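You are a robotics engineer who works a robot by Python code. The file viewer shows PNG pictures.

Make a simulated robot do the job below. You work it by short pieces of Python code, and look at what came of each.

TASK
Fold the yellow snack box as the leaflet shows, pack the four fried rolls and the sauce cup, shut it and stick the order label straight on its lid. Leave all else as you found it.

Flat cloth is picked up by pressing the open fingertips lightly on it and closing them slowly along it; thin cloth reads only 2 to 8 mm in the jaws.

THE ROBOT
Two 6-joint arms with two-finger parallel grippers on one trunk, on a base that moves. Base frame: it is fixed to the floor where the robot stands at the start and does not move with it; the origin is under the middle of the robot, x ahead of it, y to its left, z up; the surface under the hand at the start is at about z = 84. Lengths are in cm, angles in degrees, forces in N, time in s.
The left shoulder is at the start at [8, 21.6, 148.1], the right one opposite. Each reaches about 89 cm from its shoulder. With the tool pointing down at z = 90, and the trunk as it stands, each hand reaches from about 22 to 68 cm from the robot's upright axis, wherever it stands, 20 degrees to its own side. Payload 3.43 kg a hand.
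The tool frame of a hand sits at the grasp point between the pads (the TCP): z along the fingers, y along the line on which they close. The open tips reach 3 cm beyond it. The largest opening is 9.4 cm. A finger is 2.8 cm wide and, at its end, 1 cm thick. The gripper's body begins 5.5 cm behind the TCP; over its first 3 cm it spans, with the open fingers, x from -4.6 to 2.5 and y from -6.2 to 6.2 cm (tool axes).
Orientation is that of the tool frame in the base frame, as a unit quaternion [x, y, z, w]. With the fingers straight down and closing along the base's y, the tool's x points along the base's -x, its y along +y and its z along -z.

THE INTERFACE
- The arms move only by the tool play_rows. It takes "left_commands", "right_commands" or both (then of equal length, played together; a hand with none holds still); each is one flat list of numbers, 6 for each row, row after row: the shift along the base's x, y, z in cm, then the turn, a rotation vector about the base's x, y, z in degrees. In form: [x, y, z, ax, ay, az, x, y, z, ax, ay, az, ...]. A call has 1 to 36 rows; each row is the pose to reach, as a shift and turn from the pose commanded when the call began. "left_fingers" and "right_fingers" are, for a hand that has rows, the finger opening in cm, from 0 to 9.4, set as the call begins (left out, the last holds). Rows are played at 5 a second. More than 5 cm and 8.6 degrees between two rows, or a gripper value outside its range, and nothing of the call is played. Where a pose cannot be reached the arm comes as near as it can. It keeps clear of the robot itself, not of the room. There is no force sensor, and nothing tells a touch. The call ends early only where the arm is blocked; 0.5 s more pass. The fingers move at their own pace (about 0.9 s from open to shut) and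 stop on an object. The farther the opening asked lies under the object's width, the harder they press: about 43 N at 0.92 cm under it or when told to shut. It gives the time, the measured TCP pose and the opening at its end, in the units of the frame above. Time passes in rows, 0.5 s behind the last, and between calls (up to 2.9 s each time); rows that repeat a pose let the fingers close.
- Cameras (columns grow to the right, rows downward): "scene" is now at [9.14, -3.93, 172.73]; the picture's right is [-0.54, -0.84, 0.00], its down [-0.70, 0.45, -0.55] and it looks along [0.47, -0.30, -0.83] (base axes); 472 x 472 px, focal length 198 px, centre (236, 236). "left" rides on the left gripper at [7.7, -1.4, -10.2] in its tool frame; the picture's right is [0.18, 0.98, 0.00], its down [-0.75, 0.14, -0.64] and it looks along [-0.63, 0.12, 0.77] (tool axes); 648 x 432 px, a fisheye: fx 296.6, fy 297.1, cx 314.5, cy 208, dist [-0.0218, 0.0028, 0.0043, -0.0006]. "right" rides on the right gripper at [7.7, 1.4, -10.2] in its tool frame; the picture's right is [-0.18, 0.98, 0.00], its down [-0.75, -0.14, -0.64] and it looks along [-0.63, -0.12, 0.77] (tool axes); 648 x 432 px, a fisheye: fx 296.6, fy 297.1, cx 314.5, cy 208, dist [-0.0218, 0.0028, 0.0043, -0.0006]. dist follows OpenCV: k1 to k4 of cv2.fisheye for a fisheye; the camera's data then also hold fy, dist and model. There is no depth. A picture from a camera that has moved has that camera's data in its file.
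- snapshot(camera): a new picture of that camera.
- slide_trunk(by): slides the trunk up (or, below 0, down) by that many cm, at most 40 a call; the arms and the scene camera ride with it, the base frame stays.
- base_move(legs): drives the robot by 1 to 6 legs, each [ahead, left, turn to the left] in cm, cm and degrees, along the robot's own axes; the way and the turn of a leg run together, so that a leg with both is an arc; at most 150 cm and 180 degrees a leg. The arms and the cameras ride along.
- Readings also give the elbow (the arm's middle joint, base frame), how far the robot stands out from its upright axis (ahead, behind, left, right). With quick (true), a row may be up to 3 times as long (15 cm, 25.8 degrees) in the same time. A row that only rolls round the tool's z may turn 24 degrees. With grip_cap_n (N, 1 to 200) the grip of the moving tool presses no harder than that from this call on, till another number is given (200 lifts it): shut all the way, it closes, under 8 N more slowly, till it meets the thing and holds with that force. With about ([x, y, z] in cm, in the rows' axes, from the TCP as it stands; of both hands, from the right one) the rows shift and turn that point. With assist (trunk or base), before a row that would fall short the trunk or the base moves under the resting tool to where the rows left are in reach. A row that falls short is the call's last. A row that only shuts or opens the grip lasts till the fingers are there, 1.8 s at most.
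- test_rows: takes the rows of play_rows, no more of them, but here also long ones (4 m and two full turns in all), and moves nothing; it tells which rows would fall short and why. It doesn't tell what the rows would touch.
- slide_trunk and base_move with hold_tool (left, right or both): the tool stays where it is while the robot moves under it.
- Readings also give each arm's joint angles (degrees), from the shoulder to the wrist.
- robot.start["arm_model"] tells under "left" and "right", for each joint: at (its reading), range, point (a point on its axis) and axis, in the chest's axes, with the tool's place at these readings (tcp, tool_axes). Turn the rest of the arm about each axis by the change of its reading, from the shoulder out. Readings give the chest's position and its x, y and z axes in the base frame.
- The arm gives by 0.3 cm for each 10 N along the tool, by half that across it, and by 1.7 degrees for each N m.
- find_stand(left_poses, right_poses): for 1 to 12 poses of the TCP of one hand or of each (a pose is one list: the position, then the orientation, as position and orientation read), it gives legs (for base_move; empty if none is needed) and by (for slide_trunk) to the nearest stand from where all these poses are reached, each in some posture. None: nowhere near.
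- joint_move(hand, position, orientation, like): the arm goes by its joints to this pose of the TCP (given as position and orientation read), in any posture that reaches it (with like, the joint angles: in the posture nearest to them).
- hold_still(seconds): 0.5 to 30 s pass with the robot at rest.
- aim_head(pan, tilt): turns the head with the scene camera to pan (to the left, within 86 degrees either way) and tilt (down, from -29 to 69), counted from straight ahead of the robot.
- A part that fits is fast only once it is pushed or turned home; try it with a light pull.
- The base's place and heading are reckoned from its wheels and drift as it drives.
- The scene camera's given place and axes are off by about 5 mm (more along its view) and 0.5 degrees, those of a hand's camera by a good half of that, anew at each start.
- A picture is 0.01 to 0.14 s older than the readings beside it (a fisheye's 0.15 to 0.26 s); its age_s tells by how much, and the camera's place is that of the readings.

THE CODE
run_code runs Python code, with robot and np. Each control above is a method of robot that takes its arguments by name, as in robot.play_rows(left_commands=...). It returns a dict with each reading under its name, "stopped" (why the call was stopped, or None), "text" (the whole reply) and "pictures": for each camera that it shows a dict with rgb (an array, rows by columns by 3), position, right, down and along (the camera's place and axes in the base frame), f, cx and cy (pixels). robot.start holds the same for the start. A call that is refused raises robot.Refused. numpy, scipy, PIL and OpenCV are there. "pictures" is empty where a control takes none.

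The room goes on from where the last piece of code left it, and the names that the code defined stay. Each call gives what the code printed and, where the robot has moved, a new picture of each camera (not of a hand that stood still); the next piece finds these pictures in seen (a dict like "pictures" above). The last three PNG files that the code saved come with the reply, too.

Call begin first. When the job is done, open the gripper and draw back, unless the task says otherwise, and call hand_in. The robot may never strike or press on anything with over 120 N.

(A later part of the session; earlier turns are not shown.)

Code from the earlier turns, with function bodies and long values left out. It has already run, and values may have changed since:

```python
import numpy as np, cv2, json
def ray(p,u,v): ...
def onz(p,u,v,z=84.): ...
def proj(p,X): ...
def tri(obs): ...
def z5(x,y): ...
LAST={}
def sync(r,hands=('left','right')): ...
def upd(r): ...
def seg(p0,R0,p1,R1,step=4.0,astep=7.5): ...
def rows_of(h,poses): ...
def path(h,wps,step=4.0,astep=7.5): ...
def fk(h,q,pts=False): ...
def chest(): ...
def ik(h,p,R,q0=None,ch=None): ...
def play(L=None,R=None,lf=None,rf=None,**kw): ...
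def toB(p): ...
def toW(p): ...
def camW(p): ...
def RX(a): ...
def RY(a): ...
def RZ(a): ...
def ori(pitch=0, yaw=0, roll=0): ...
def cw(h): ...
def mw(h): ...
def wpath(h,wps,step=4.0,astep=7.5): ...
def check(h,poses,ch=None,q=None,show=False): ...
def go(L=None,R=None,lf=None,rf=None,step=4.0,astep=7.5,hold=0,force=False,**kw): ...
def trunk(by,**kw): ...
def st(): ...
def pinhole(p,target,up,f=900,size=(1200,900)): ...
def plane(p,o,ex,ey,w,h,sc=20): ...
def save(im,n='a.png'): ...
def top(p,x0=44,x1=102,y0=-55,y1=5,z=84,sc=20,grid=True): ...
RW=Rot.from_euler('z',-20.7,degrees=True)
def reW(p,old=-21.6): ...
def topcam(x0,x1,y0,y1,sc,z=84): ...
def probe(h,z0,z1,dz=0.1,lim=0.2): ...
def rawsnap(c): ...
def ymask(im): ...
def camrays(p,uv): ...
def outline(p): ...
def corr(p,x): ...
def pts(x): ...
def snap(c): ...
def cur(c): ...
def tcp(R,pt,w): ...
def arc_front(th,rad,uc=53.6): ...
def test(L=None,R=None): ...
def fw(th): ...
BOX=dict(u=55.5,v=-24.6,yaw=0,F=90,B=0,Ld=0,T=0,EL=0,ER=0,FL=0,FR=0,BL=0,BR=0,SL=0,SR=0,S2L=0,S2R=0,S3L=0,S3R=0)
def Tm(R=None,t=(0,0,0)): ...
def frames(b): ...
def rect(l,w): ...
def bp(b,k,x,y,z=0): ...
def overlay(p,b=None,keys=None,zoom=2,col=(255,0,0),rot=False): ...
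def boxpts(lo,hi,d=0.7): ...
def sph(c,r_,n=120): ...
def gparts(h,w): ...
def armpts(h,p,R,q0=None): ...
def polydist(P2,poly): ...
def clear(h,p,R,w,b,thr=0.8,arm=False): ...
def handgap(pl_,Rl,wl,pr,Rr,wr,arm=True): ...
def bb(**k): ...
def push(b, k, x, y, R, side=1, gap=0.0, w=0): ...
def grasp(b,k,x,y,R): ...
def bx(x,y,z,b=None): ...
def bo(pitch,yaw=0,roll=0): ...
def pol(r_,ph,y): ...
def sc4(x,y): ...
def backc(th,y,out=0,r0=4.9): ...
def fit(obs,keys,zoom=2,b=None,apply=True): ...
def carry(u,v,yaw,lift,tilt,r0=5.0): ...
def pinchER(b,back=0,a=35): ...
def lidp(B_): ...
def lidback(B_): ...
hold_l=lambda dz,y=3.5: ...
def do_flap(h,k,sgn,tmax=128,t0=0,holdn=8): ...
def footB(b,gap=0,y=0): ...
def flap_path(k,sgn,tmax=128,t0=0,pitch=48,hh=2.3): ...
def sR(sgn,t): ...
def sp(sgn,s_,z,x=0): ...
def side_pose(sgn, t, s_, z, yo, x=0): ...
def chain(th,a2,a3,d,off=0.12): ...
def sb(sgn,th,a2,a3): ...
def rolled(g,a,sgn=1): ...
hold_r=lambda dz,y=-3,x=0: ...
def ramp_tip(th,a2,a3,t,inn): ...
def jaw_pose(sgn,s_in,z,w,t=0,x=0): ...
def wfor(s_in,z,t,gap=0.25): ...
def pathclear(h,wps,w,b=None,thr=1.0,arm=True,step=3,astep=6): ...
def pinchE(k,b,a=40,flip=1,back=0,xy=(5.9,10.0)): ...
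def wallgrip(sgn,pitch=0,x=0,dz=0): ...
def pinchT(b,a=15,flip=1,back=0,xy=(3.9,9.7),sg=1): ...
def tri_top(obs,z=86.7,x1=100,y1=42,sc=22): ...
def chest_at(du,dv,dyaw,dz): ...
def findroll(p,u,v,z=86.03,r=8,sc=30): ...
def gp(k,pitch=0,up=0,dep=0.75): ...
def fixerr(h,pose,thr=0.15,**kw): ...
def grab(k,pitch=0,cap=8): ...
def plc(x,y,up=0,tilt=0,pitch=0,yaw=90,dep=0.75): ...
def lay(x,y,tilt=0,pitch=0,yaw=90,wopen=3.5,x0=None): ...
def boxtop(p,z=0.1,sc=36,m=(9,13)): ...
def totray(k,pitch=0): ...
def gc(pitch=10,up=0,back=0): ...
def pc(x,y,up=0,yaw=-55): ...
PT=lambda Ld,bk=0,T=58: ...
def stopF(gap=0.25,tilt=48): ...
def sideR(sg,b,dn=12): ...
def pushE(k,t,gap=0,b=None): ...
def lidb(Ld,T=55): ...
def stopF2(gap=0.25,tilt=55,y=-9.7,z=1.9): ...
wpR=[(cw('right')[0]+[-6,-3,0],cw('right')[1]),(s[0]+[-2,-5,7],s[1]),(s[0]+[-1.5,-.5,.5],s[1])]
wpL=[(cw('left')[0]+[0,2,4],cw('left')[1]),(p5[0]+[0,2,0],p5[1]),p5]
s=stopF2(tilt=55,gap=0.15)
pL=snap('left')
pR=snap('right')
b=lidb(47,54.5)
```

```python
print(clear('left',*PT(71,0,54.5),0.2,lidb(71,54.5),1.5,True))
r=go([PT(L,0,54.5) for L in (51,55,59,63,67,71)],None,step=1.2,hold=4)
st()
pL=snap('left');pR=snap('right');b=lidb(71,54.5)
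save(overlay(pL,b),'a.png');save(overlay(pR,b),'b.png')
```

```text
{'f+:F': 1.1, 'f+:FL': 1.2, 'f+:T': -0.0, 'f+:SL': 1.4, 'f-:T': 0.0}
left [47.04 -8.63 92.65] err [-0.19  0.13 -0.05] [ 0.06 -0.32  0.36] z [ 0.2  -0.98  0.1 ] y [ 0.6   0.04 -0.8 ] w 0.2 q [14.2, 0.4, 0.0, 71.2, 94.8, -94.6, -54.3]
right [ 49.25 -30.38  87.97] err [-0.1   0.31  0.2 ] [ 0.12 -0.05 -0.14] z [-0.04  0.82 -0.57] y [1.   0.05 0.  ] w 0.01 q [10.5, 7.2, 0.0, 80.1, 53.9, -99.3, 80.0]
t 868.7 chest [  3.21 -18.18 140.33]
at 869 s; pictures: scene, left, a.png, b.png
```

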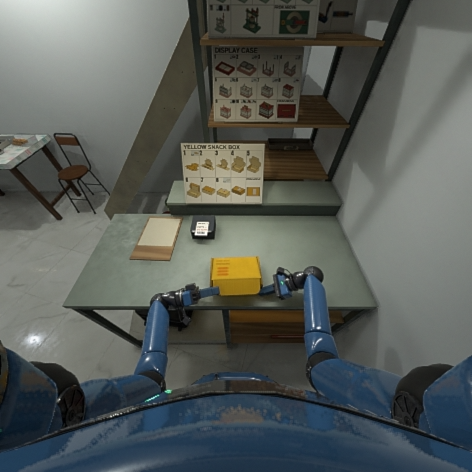

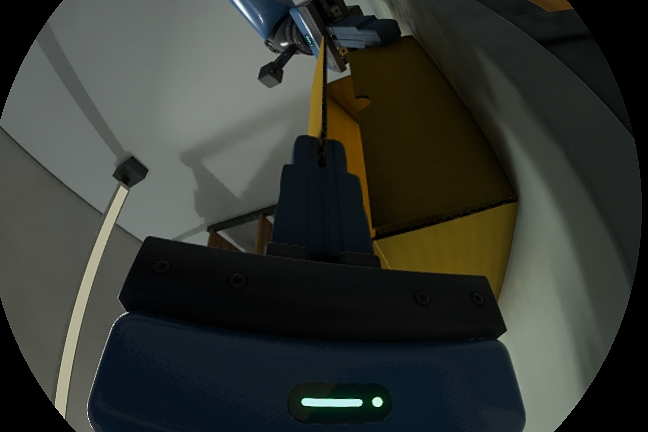

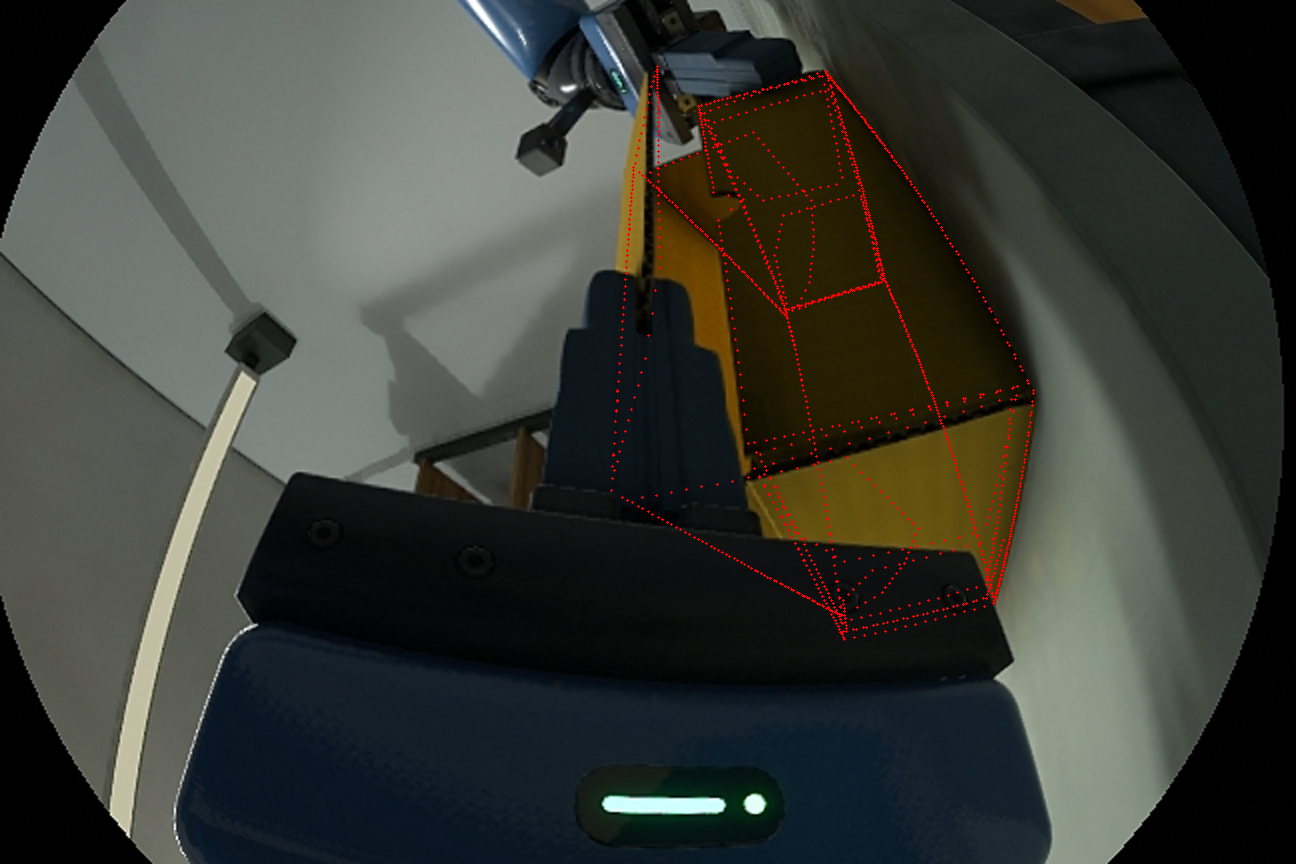

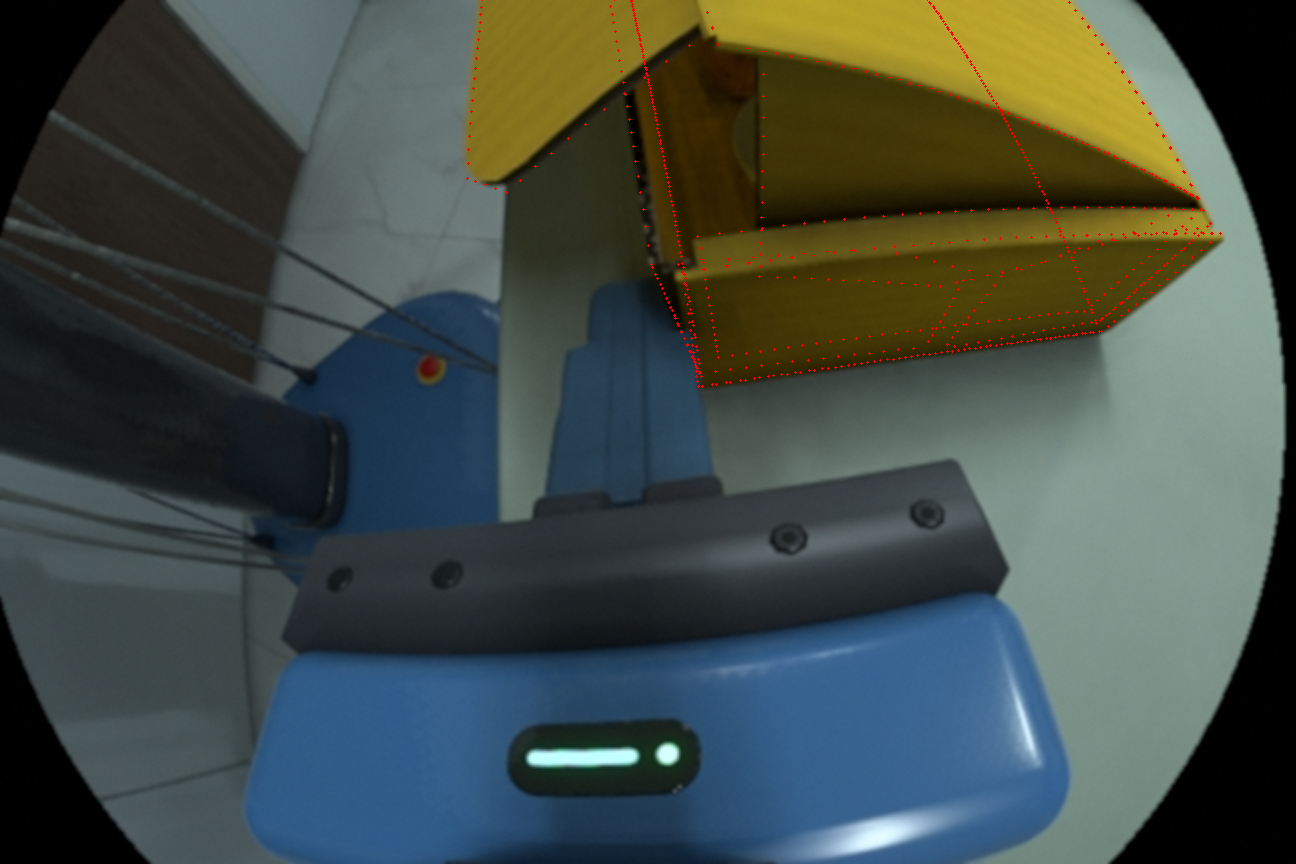

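```python
r=robot.hold_still(seconds=6);upd(r)
r=go([PT(L,0,54.5) for L in (66,61,56,51,46)],None,step=1.5,hold=1)
r=go([PT(46,0,54.5)],None,lf=3.6,hold=6)
st()
pL=snap('left');pR=snap('right');b=lidb(43,54.5)
save(overlay(pL,b),'a.png');save(overlay(pR,b),'b.png')
```

```text
left [49.32 -8.64 99.59] err [-0.22  0.01 -0.02] [ 0.14  0.08 -0.03] z [ 0.22 -0.97  0.03] y [ 0.2   0.01 -0.98] w 3.6 q [13.6, -1.1, 0.0, 88.6, 91.8, -90.8, -13.7]
right [ 49.27 -30.39  87.95] err [-0.08  0.3   0.18] [ 0.12 -0.05 -0.14] z [-0.04  0.82 -0.57] y [1.   0.05 0.  ] w 0.01 q [10.5, 7.2, 0.0, 80.1, 53.9, -99.3, 80.0]
t 878.2 chest [  3.26 -18.18 140.33]
at 878 s; pictures: scene, left, a.png, b.png
```

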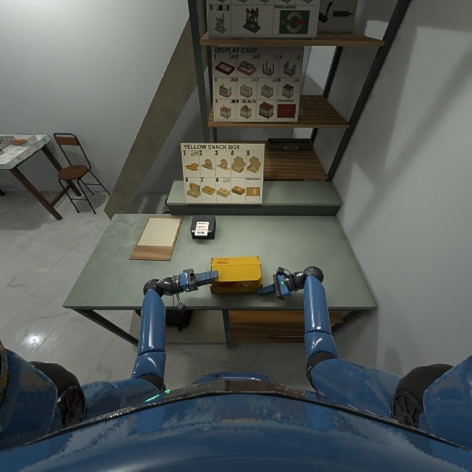

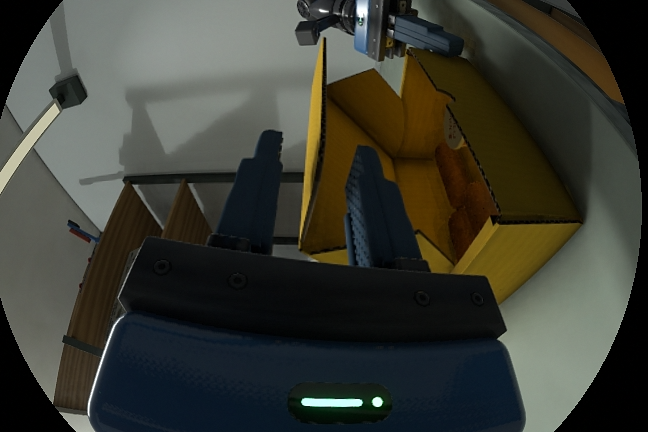

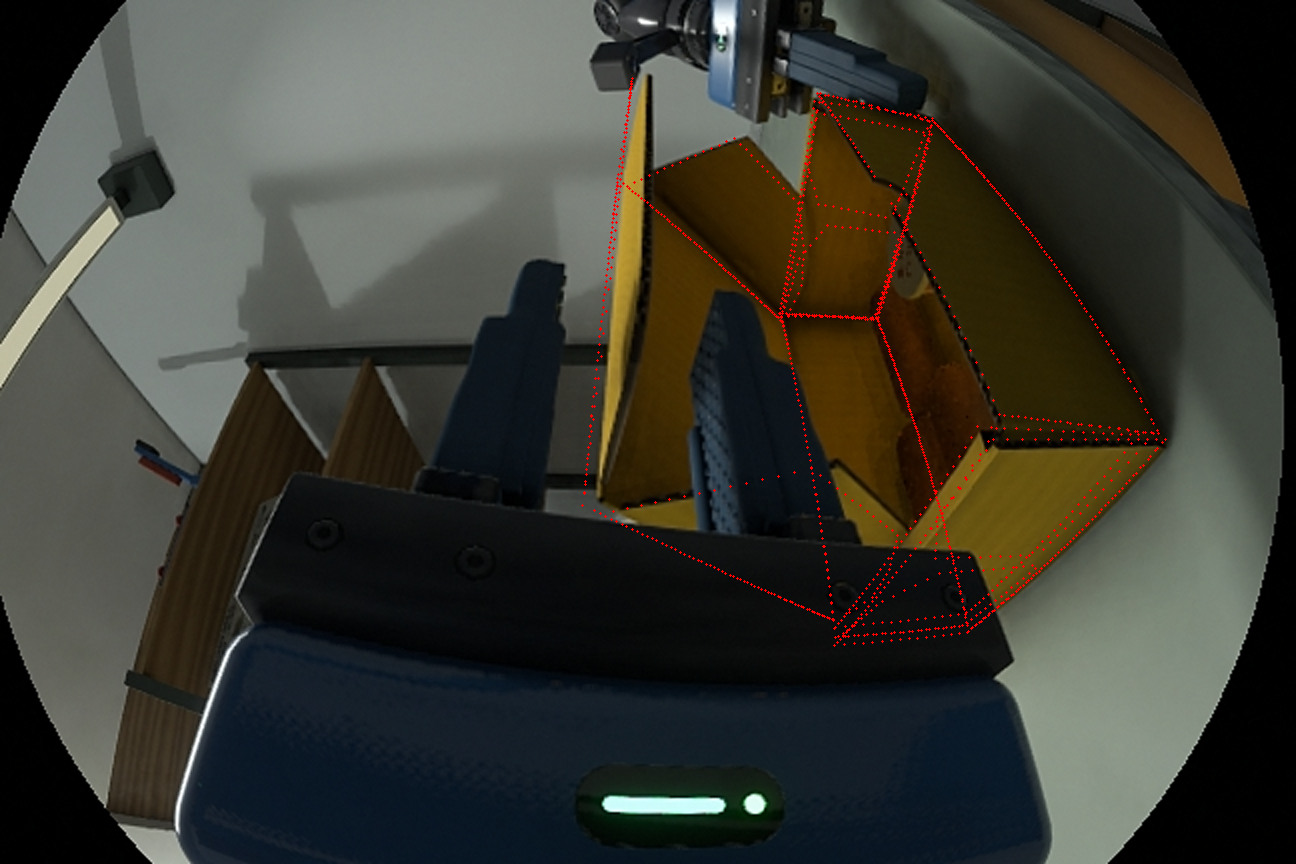

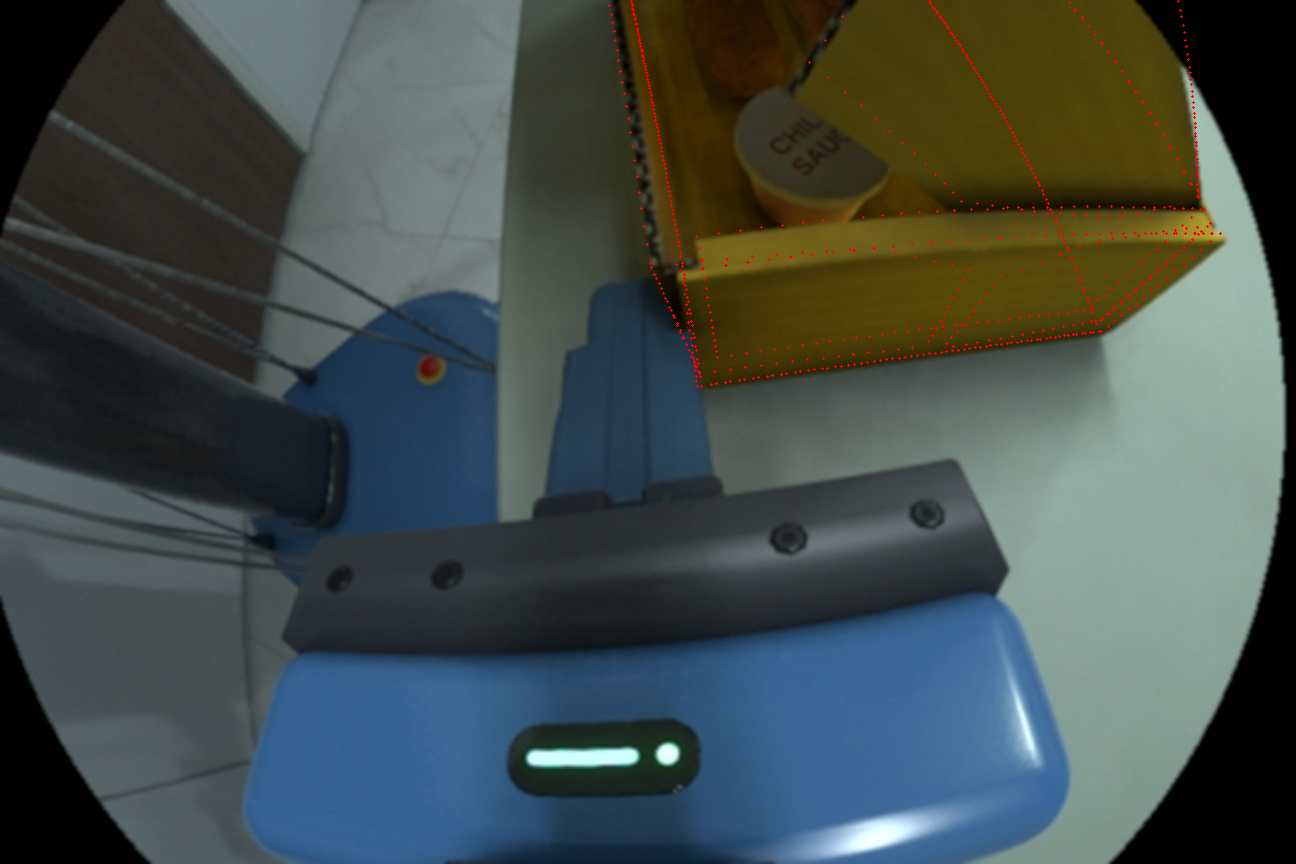

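```python
r=go([PT(45.5,2,54.5),PT(45.5,6,54.5)],[(cw('right')[0]+[-1.2,-0.6,0.4],cw('right')[1])],step=1.5,hold=2)
BOX.update(Ld=45.5,T=54.5,EL=88,ER=88)
pL=snap('left');pR=snap('right')
save(overlay(pL),'a.png');save(overlay(pR),'b.png')
def pushT(Ld,T,d=3.0,y=-1.0,ph=35,gap=0):
    b=bb(Ld=Ld,T=T);R_=bo(ph,0,0);th=b['B']-90+Ld+T
    if th-90<ph: return (tcp(R_,[1.4,0,3],bp(b,'T',d+2.8,y,-0.1-gap)),R_)
    return (tcp(R_,[-1.4,0,3],bp(b,'T',d,y,-0.1-gap)),R_)
PATH=[(45.5,54.5),(52,57),(56,62),(58,66),(59,73),(60,82),(61,91),(62,98),(66,98),(70,96),(73,94)]
for L,T in PATH:
    p=pushT(L,T);b=bb(Ld=L,T=T);tip=np.linalg.inv(frames(b)['base'])@np.r_[bp(b,'T',6.25,0),1]
    q,e=ik('left',toB(p[0]),RW*p[1],np.array([0,10,0,90,0,-90,0.]),None)
    print(L,T,p[0].round(2),tip[:3].round(2),clear('left',*p,0,b,0.8,True),q.round(),round(e,2))
def stopB(gap=0.1,tilt=35,yaw=90,y=-1.0,z=5.6,lean=12):
    R_=RZ(BOX['yaw'])*RY(lean)*ori(tilt,yaw,180)
    n=bx(-1,0,0)-bx(0,0,0);sup=max(n@R_.apply([a,c,0]) for a in(-1.4,1.4) for c in(-1,1))
    return (tcp(R_,[0,0,3],bx(7.125+0.1+sup+gap,y,z)),R_)
for tilt in (20,35,50):
  for lean in (10,20,30):
    p=stopB(tilt=tilt,lean=lean);q,e=ik('right',toB(p[0]),RW*p[1],np.array(LAST['right_joint angles']),None)
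    print(tilt,lean,p[0].round(1),clear('right',*p,0,BOX,1.5,True),q.round(),round(e,2),handgap(*pushT(45.5,54.5),0,*p,0))
```

```text
45.5 54.5 [ 48.11 -19.58 102.81] [-9.25 -0.   15.21] {'f+:T': 0.0, 'f-:T': 0.0} [-43.   4.   0. 121. -25. -98.  37.] 0.0
52 57 [ 47.32 -19.62 100.72] [-10.01  -0.    13.06] {'f+:T': 0.0, 'f-:T': 0.0} [-44.   2.   0. 119. -25. -95.  39.] 0.0
56 62 [ 47.13 -19.63  99.09] [-10.16   0.    11.37] {'f+:T': 0.0, 'f-:T': 0.0} [-44.   1.   0. 118. -25. -93.  41.] 0.0
58 66 [ 47.18 -19.63  98.15] [-10.07   0.    10.4 ] {'f+:T': -0.0, 'f-:T': -0.0} [-44.   0.   0. 116. -25. -91.  41.] 0.0
59 73 [ 47.31 -19.62  97.61] [-9.65 -0.    9.51] {'f+:T': -0.0, 'f-:T': -0.0} [-44.  -0.   0. 116. -25. -90.  42.] 0.0
60 82 [ 47.57 -19.61  97.03] [-8.96 -0.    8.57] {'f+:T': 0.0, 'f-:T': 0.0} [-44.  -0.   0. 115. -25. -89.  42.] 0.0
61 91 [ 47.88 -19.59  96.53] [-8.15 -0.    7.78] {'f+:T': -0.0, 'f-:T': 0.0} [-43.  -0.   0. 113. -25. -88.  42.] 0.0
62 98 [ 48.15 -19.58  96.13] [-7.46 -0.    7.23] {'f+:T': 0.0, 'f-:T': 0.0} [-43.   0.   0. 113. -24. -87.  42.] 0.0
66 98 [ 47.94 -19.59  95.18] [-7.46 -0.    6.22] {'f+:T': -0.0, 'f-:T': -0.0} [-43.  -1.   0. 112. -25. -86.  43.] 0.0
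70 96 [ 47.69 -19.6   94.25] [-7.59 -0.    5.25] {'f+:F': 0.8, 'f+:T': -0.0, 'f-:F': 0.8, 'f-:T': 0.0} [-44.  -1.   0. 110. -25. -84.  44.] 0.0
73 94 [ 47.52 -19.61  93.54] [-7.71 -0.    4.53] {'f+:F': 0.3, 'f+:T': -0.0, 'f-:F': 0.3, 'f-:T': 0.0} [-44.  -2.   0. 110. -25. -83.  44.] 0.0
20 10 [ 66.4 -19.6  92.5] {'f+:B': 1.2, 'f+:Ld': 1.5, 'f-:B': 0.2, 'f-:Ld': 0.5} [-13.  47.   0.  36.  21. -90. 100.] 0.0 3.3
20 20 [ 66.9 -19.6  92.4] {'f+:B': 1.1, 'f-:B': 0.2, 'f-:Ld': 0.7} [-12.  59.   0.  12.  23. -85.  99.] 1.61 5.6
20 30 [ 67.4 -19.6  92.2] {'f+:B': 1.1, 'f-:B': 0.2, 'f-:Ld': 0.7} [-12.  59.   0.  12.  24. -89. 102.] 4.27 5.8
35 10 [ 66.5 -20.3  92.2] {'f+:B': 1.2, 'f-:B': 0.2, 'f-:Ld': 0.5} [ -8.  46.   0.  34.  36. -87.  94.] 0.0 6.2
35 20 [ 67.  -20.3  92.1] {'f+:B': 1.1, 'f-:B': 0.2, 'f-:Ld': 0.8} [ -7.  57.   0.  12.  36. -84.  93.] 1.5 7.3
35 30 [ 67.4 -20.3  91.9] {'f+:B': 1.1, 'f-:B': 0.2, 'f-:Ld': 0.9} [ -7.  57.   0.  13.  37. -87.  99.] 3.86 7.4
50 10 [ 66.4 -20.9  91.6] {'f+:B': 1.2, 'f-:B': 0.2, 'f-:Ld': 0.3, 'body:Ld': 0.3, 'body:ER': 0.6, 'body:SR': 1.4, 'body:S2R': 1.5} [ -3.  53.   0.  12.  51. -80.  79.] 0.05 8.9
50 20 [ 66.9 -20.9  91.6] {'f+:B': 1.1, 'f-:B': 0.2, 'f-:Ld': 0.6, 'body:Ld': 1.4} [ -3.  53.   0.  12.  50. -83.  87.] 1.91 8.9
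50 30 [ 67.3 -20.9  91.4] {'f+:B': 1.1, 'f-:B': 0.2, 'f-:Ld': 0.9} [ -3.  54.   0.  12.  50. -86.  95.] 3.79 9.0
at 880 s; pictures: scene, right, left, a.png, b.png
```

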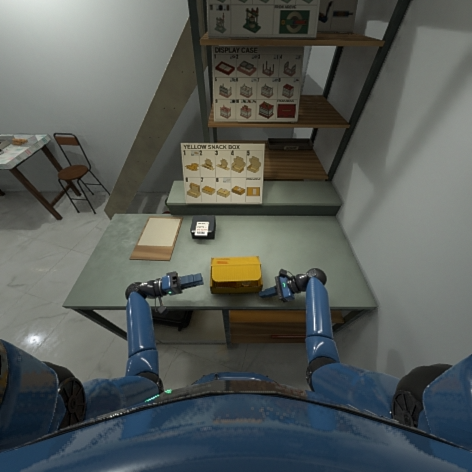

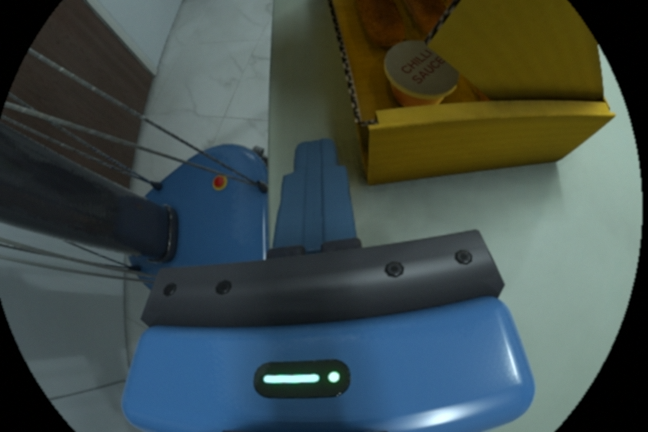

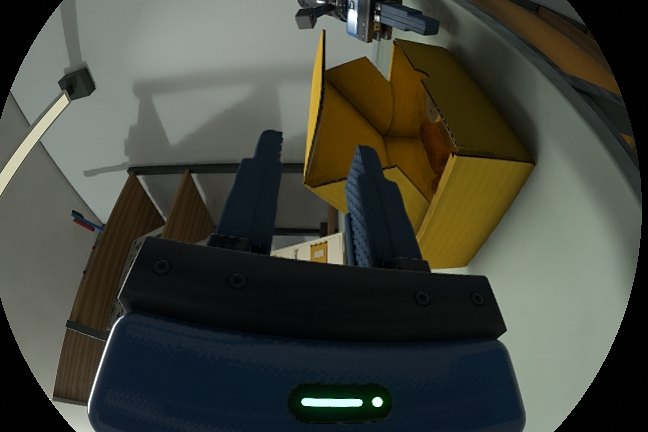

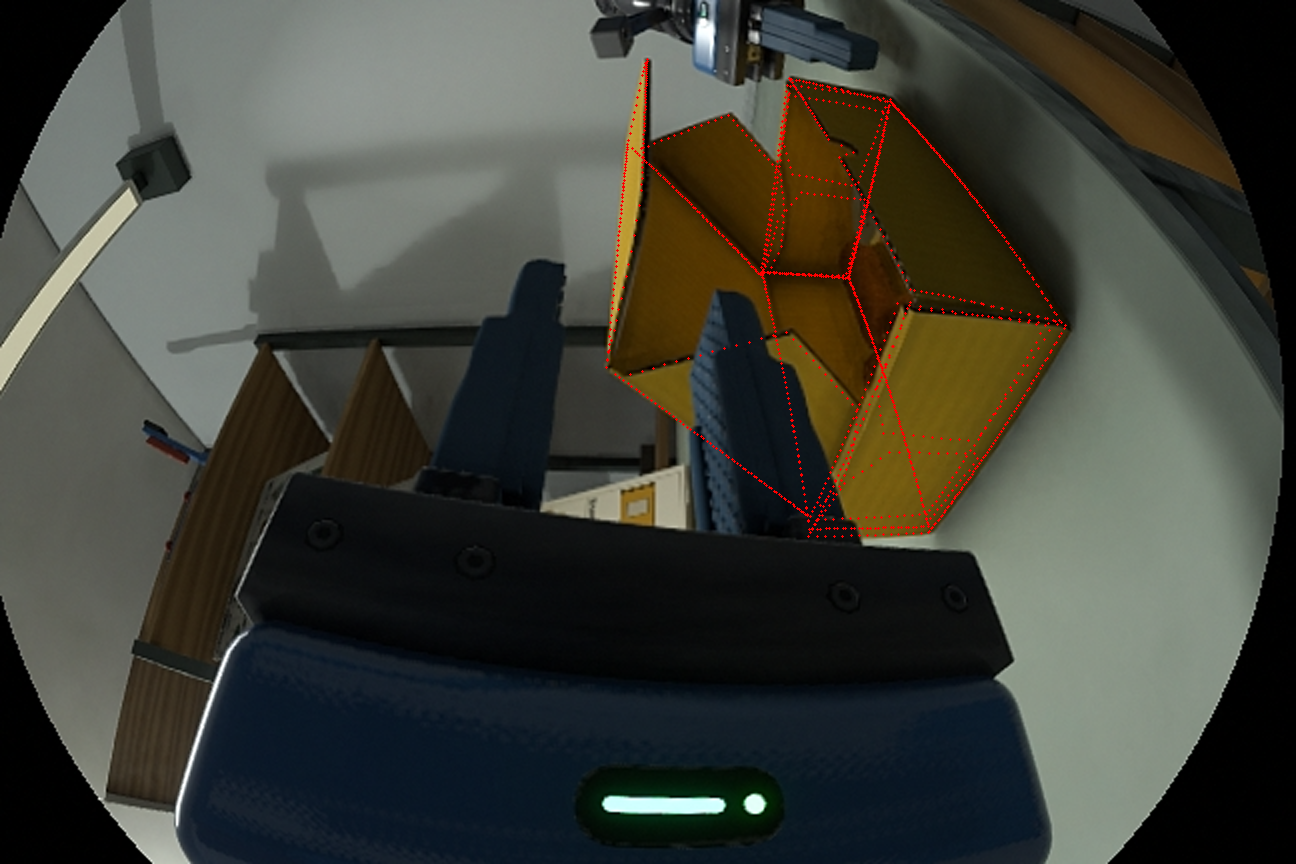

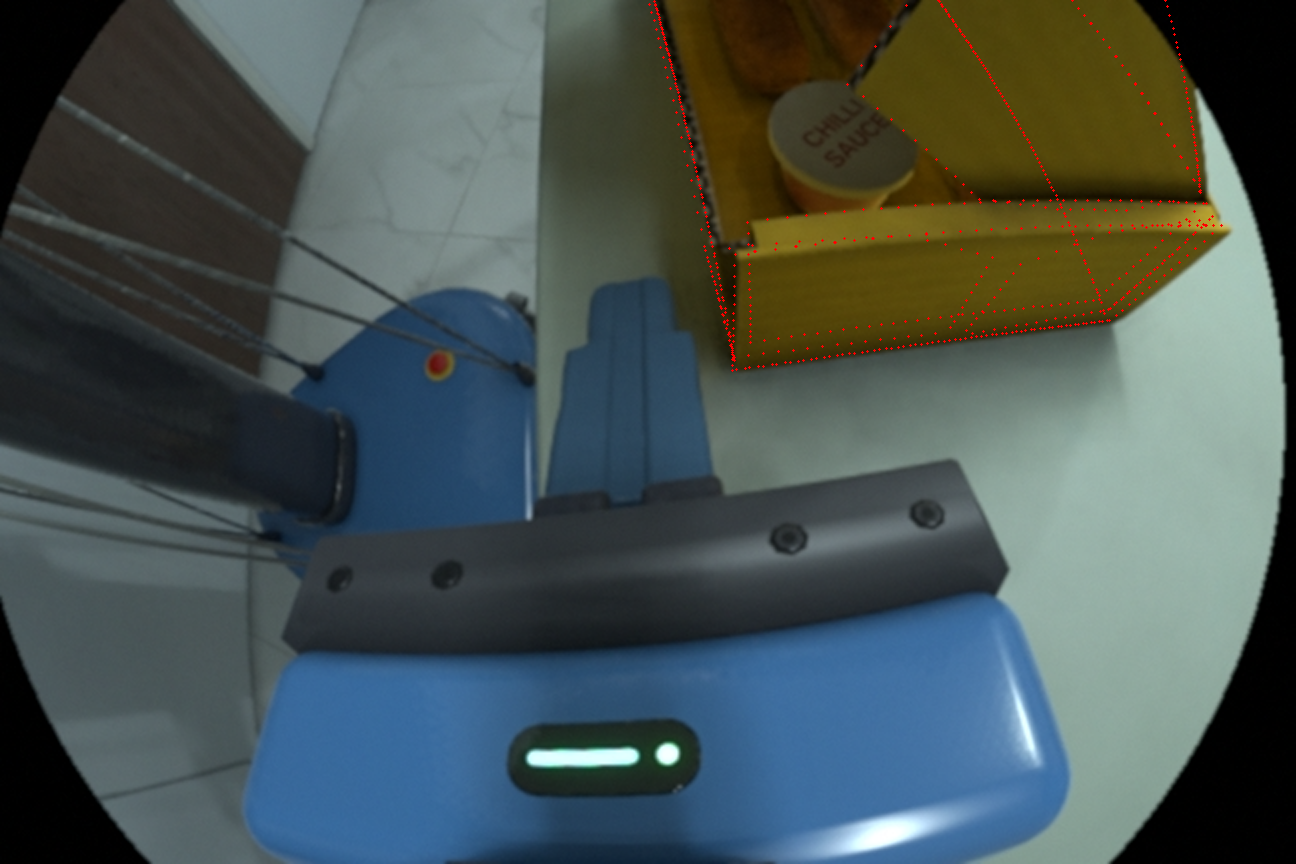

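```python
pr,Rr=cw('right');pl_,Rl=cw('left')
r=go([(pl_+[0,2,6],Rl)],[(pr+[0,-5,6],Rr),(pr+[4,-7,12],Rr)],hold=1)
r=robot.hold_still(seconds=0.6);upd(r)
trunk(-4)
st()
sB=stopB(gap=1.5,tilt=35,lean=10)
wpR=[(np.array([66,-38,97.]),sB[1]),(sB[0]+[0.5,-6,3.5],sB[1]),sB]
print(check('right',wpath('right',wpR)),pathclear('right',wpR,0,thr=2.0))
p0=pushT(45.5,54.5,gap=2)
wpL=[(np.array([46,-2,108.]),bo(50,-50,0)),(np.array([46,-10,107.]),bo(38,-10,0)),p0]
print(check('left',wpath('left',wpL)),pathclear('left',wpL,3.6,thr=2.0))
print(handgap(*p0,0,*sB,0))
```

```text
0 [  16.    6.    0.   88.   54. -108.   82.] 0.0
1 [  19.    7.    0.   92.   56. -113.   84.] 0.0
2 [  20.   11.    0.   92.   57. -115.   88.] 0.35
3 [  20.   14.    0.   93.   59. -115.   91.] 1.25
4 [  20.   14.    0.   93.   59. -115.   91.] 1.25
Traceback (most recent call last):
  File "code184", line 2, in <module>
    r=go([(pl_+[0,2,6],Rl)],[(pr+[0,-5,6],Rr),(pr+[4,-7,12],Rr)],hold=1)
  File "code7", line 28, in go
    check(h,x,show=True);raise RuntimeError('unreachable %s %.2f jump %.0f'%(h,e,j))
                         ^^^^^^^^^^^^^^^^^^^^^^^^^^^^^^^^^^^^^^^^^^^^^^^^^^^^^^^^^^^
RuntimeError: unreachable right 1.25 jump 6
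at 880 s; pictures: none, as the robot has not moved
```

```python
pr,Rr=cw('right');pl_,Rl=cw('left')
sB=stopB(gap=1.5,tilt=35,lean=10)
wpR=[(pr+[0,-4,3],Rr),(np.array([60,-37,94.]),Rr),(np.array([65,-36,95.]),sB[1])]
print(check('right',wpath('right',wpR)),pathclear('right',wpR,0,thr=2.0))
r=go([(pl_+[0,3,6],Rl)],wpR,hold=1)
r=robot.hold_still(seconds=0.6);upd(r)
trunk(-3.5)
st()
wpR=[(np.array([67,-31,92.5]),sB[1]),sB]
print(check('right',wpath('right',wpR)),pathclear('right',wpR,0,thr=2.0))
p0=pushT(45.5,54.5,gap=2)
wpL=[(np.array([46,-2,105.]),bo(55,-50,0)),(np.array([45,-10,105.]),bo(42,-10,0)),p0]
print(check('left',wpath('left',wpL)),pathclear('left',wpL,3.6,thr=2.0))
print(handgap(*p0,0,*sB,0))
```

```text
(np.float64(3.571433425593417e-08), np.float64(7.598348172000328), array([   7.74,   39.8 ,    0.  ,   50.86,   33.74, -104.86,   87.08])) {'f+:F': 1.6, 'f+:FR': 1.6, 'f+:SR': 1.8}
None [-3.52, -18.22, 136.6]
left [ 48.45   0.37 102.18] err [0. 0. 0.] [0. 0. 0.] z [ 0.22 -0.97  0.03] y [ 0.19  0.01 -0.98] w 3.6 q [27.6, 2.0, 0.0, 96.4, 94.0, -104.3, -1.6]
right [ 65.03 -35.97  91.77] err [0. 0. 0.] [0. 0. 0.] z [-0.18  0.57 -0.81] y [ 0.98  0.05 -0.18] w 0.01 q [7.6, 40.2, 0.0, 50.6, 33.9, -105.0, 87.3]
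t 883.8 chest [  3.15 -18.29 136.6 ]
(np.float64(4.160159407679136e-09), np.float64(4.690401088239263), array([ -7.61,  48.28,   0.  ,  36.49,  35.68, -91.3 ,  96.44])) {'f+:B': 1.5, 'f+:BR': 1.5, 'f+:Ld': 1.7, 'f+:ER': 1.8, 'f+:SR': 1.2, 'f+:S2R': 1.6, 'f+:S3R': 1.7, 'f-:B': 0.5, 'f-:BR': 0.5, 'f-:Ld': 0.8, 'f-:ER': 1.0, 'f-:SR': 0.2, 'f-:S2R': 0.6, 'f-:S3R': 0.8}
(np.float64(3.368415971701416e-06), np.float64(11.621824802575876), array([ -43.36,    9.06,    0.  ,  126.62,  -25.91, -108.07,   32.16])) {}
5.9
at 884 s; pictures: scene, right, left
```

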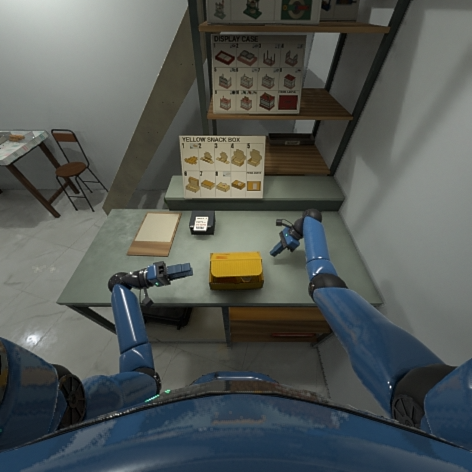

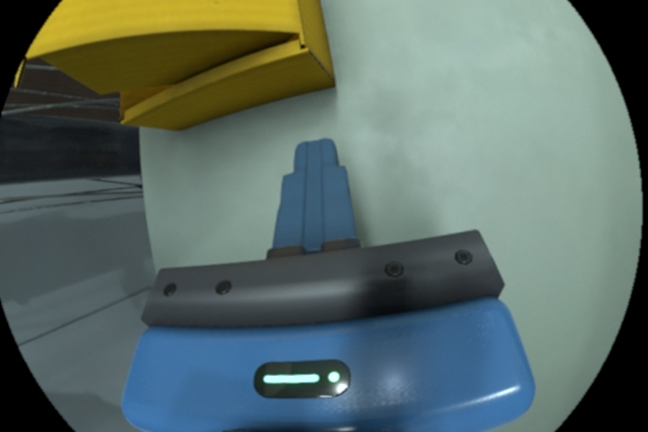

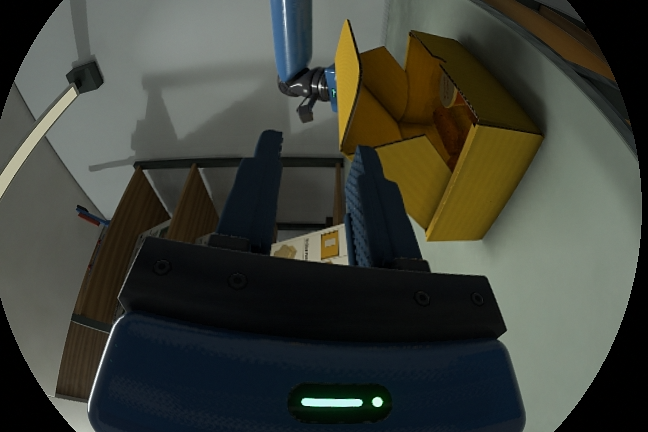

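```python
wpR=[(np.array([68.8,-34,92.2]),sB[1]),sB]
print(check('right',wpath('right',wpR)),pathclear('right',wpR,0,thr=2.0))
test(wpL+[pushT(*x) for x in PATH],None)
r=go(None,wpR,hold=1)
r=go(wpL,None,lf=0,hold=2)
r=robot.hold_still(seconds=0.7);upd(r)
st()
pL=snap('left');pR=snap('right')
save(overlay(pL),'a.png');save(overlay(pR),'b.png')
```

```text
(np.float64(8.566876824974387e-08), np.float64(11.87333433277104), array([ -7.61,  48.28,   0.  ,  36.49,  35.68, -91.3 ,  96.44])) {'f-:SR': 1.6, 'f-:B': 1.6, 'f-:BR': 1.7, 'f-:Ld': 1.9}
every row is in reach
left [ 47.67 -19.4  104.98] err [-0.07  0.2   0.21] [ 0.09 -0.09 -0.13] z [ 0.57  0.03 -0.82] y [-0.05  1.    0.  ] w 0.01 q [-43.2, 8.9, 0.0, 127.2, -25.8, -108.3, 31.7]
right [ 68.07 -20.33  91.9 ] err [ 0.22 -0.06 -0.27] [ 0.12 -0.11 -0.37] z [-0.17  0.57 -0.81] y [ 0.98  0.05 -0.17] w 0.01 q [-7.5, 49.2, 0.0, 34.1, 35.8, -89.9, 95.7]
t 891.1 chest [  3.11 -18.23 136.67]
at 891 s; pictures: scene, right, left, a.png, b.png
```

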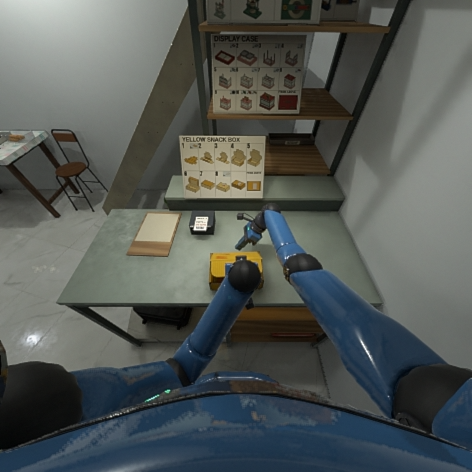

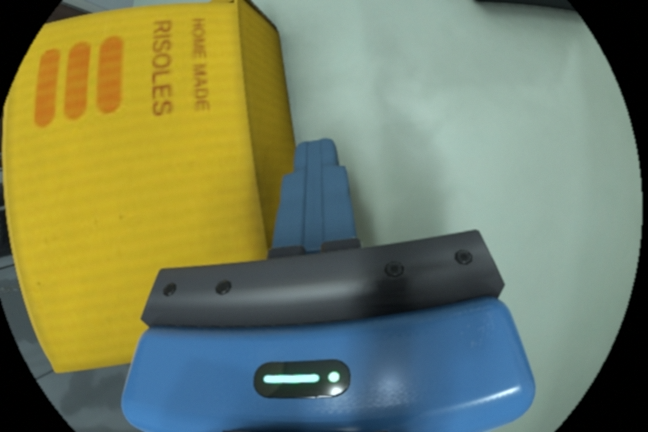

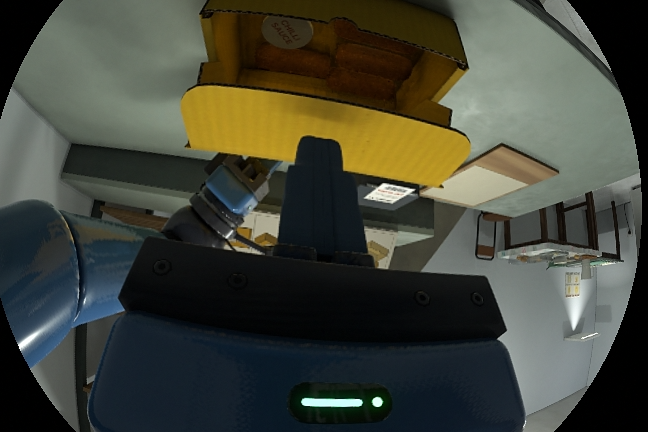

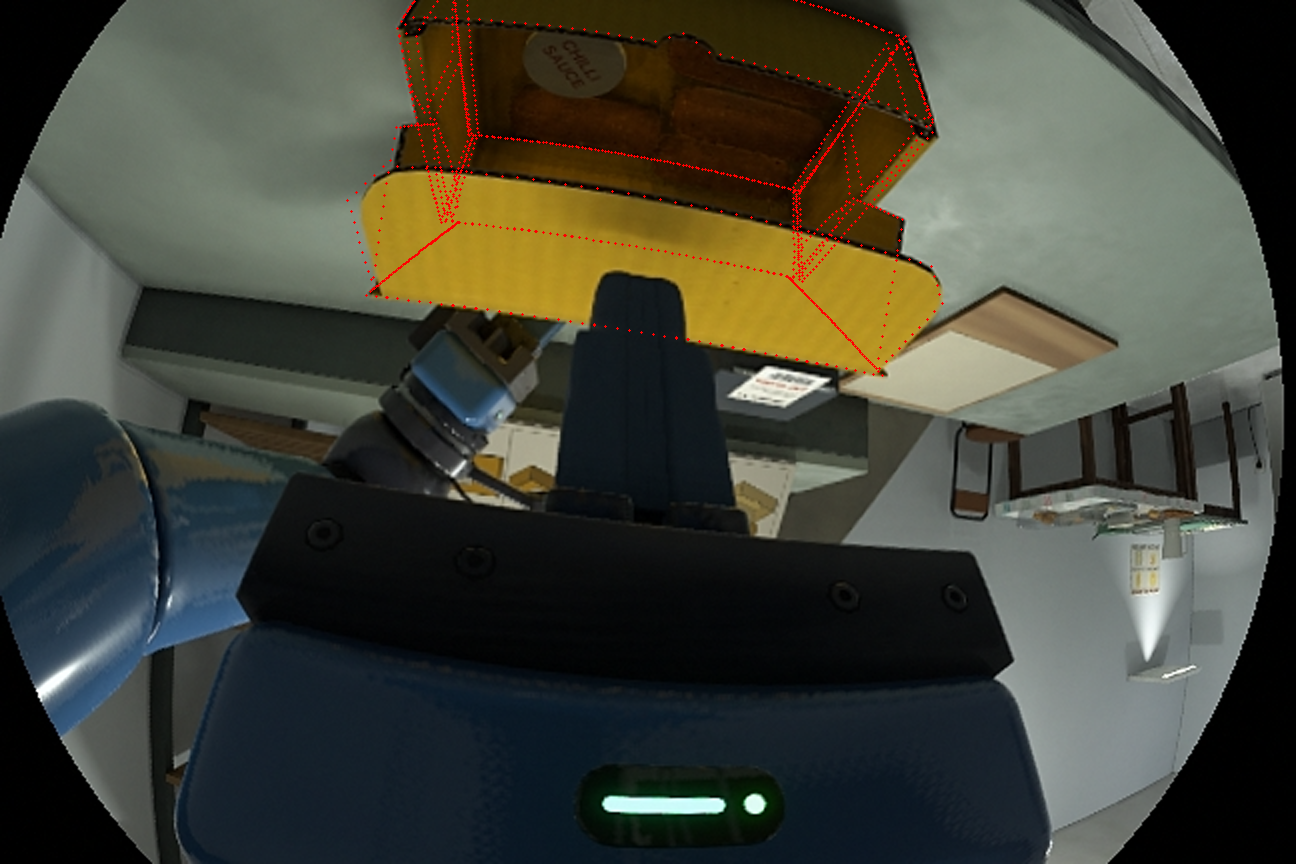

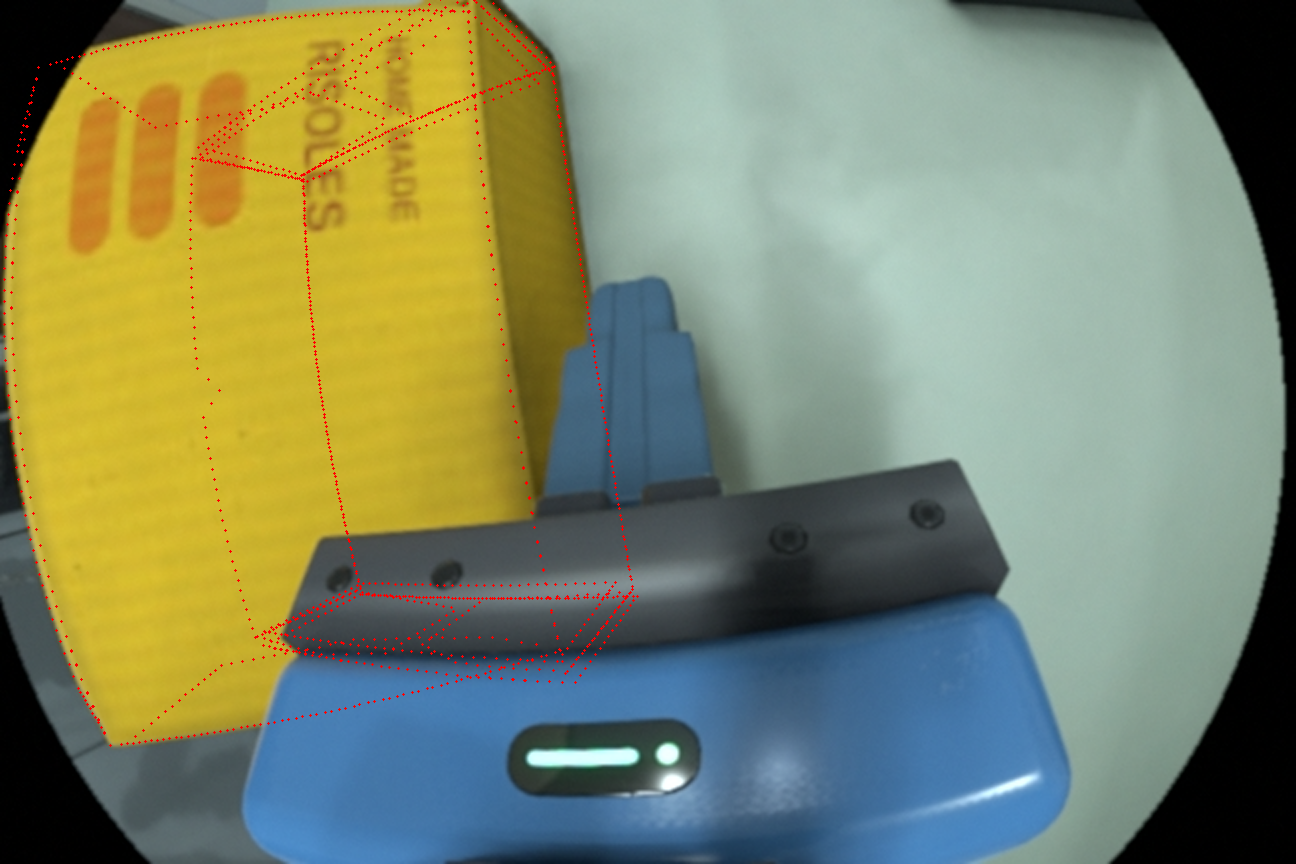

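```python
sB0=stopB(gap=-0.25,tilt=35,lean=10,z=5.9)
r=go([pushT(45.5,54.5,gap=0.3)],[sB0],step=0.8,hold=2)
st()
r=go([pushT(*x) for x in [(47,55),(52,57),(56,62),(58,66),(59,73)]],None,step=0.7,hold=2)
st()
pL=snap('left');pR=snap('right');b=bb(Ld=59,T=73)
save(overlay(pL,b,keys=['T','Ld','F','base']),'a.png');save(overlay(pR,b,keys=['T','Ld','B']),'b.png')
```

```text
left [ 48.07 -19.5  103.33] err [0.01 0.08 0.23] [ 0.09 -0.09 -0.13] z [ 0.57  0.03 -0.82] y [-0.05  1.    0.  ] w 0.01 q [-42.8, 7.7, 0.0, 124.8, -25.2, -105.0, 33.1]
right [ 66.31 -20.41  92.33] err [ 0.21 -0.05 -0.14] [ 0.12 -0.11 -0.37] z [-0.17  0.57 -0.81] y [ 0.98  0.05 -0.17] w 0.01 q [-7.7, 42.5, 0.0, 47.5, 35.9, -95.1, 99.8]
t 892.1 chest [  3.11 -18.22 136.67]
left [ 47.22 -19.65  97.66] err [-0.09 -0.02  0.05] [-0.04 -0.01 -0.17] z [ 0.57  0.03 -0.82] y [-0.05  1.   -0.  ] w 0.01 q [-44.1, 2.2, 0.0, 120.3, -25.0, -96.3, 38.3]
right [ 66.31 -20.41  92.36] err [ 0.21 -0.05 -0.11] [ 0.06 -0.2  -0.39] z [-0.17  0.57 -0.81] y [ 0.98  0.04 -0.17] w 0.01 q [-7.7, 42.6, 0.0, 47.4, 35.9, -95.1, 99.7]
t 894.8 chest [  3.07 -18.21 136.67]
at 895 s; pictures: scene, right, left, a.png, b.png
```

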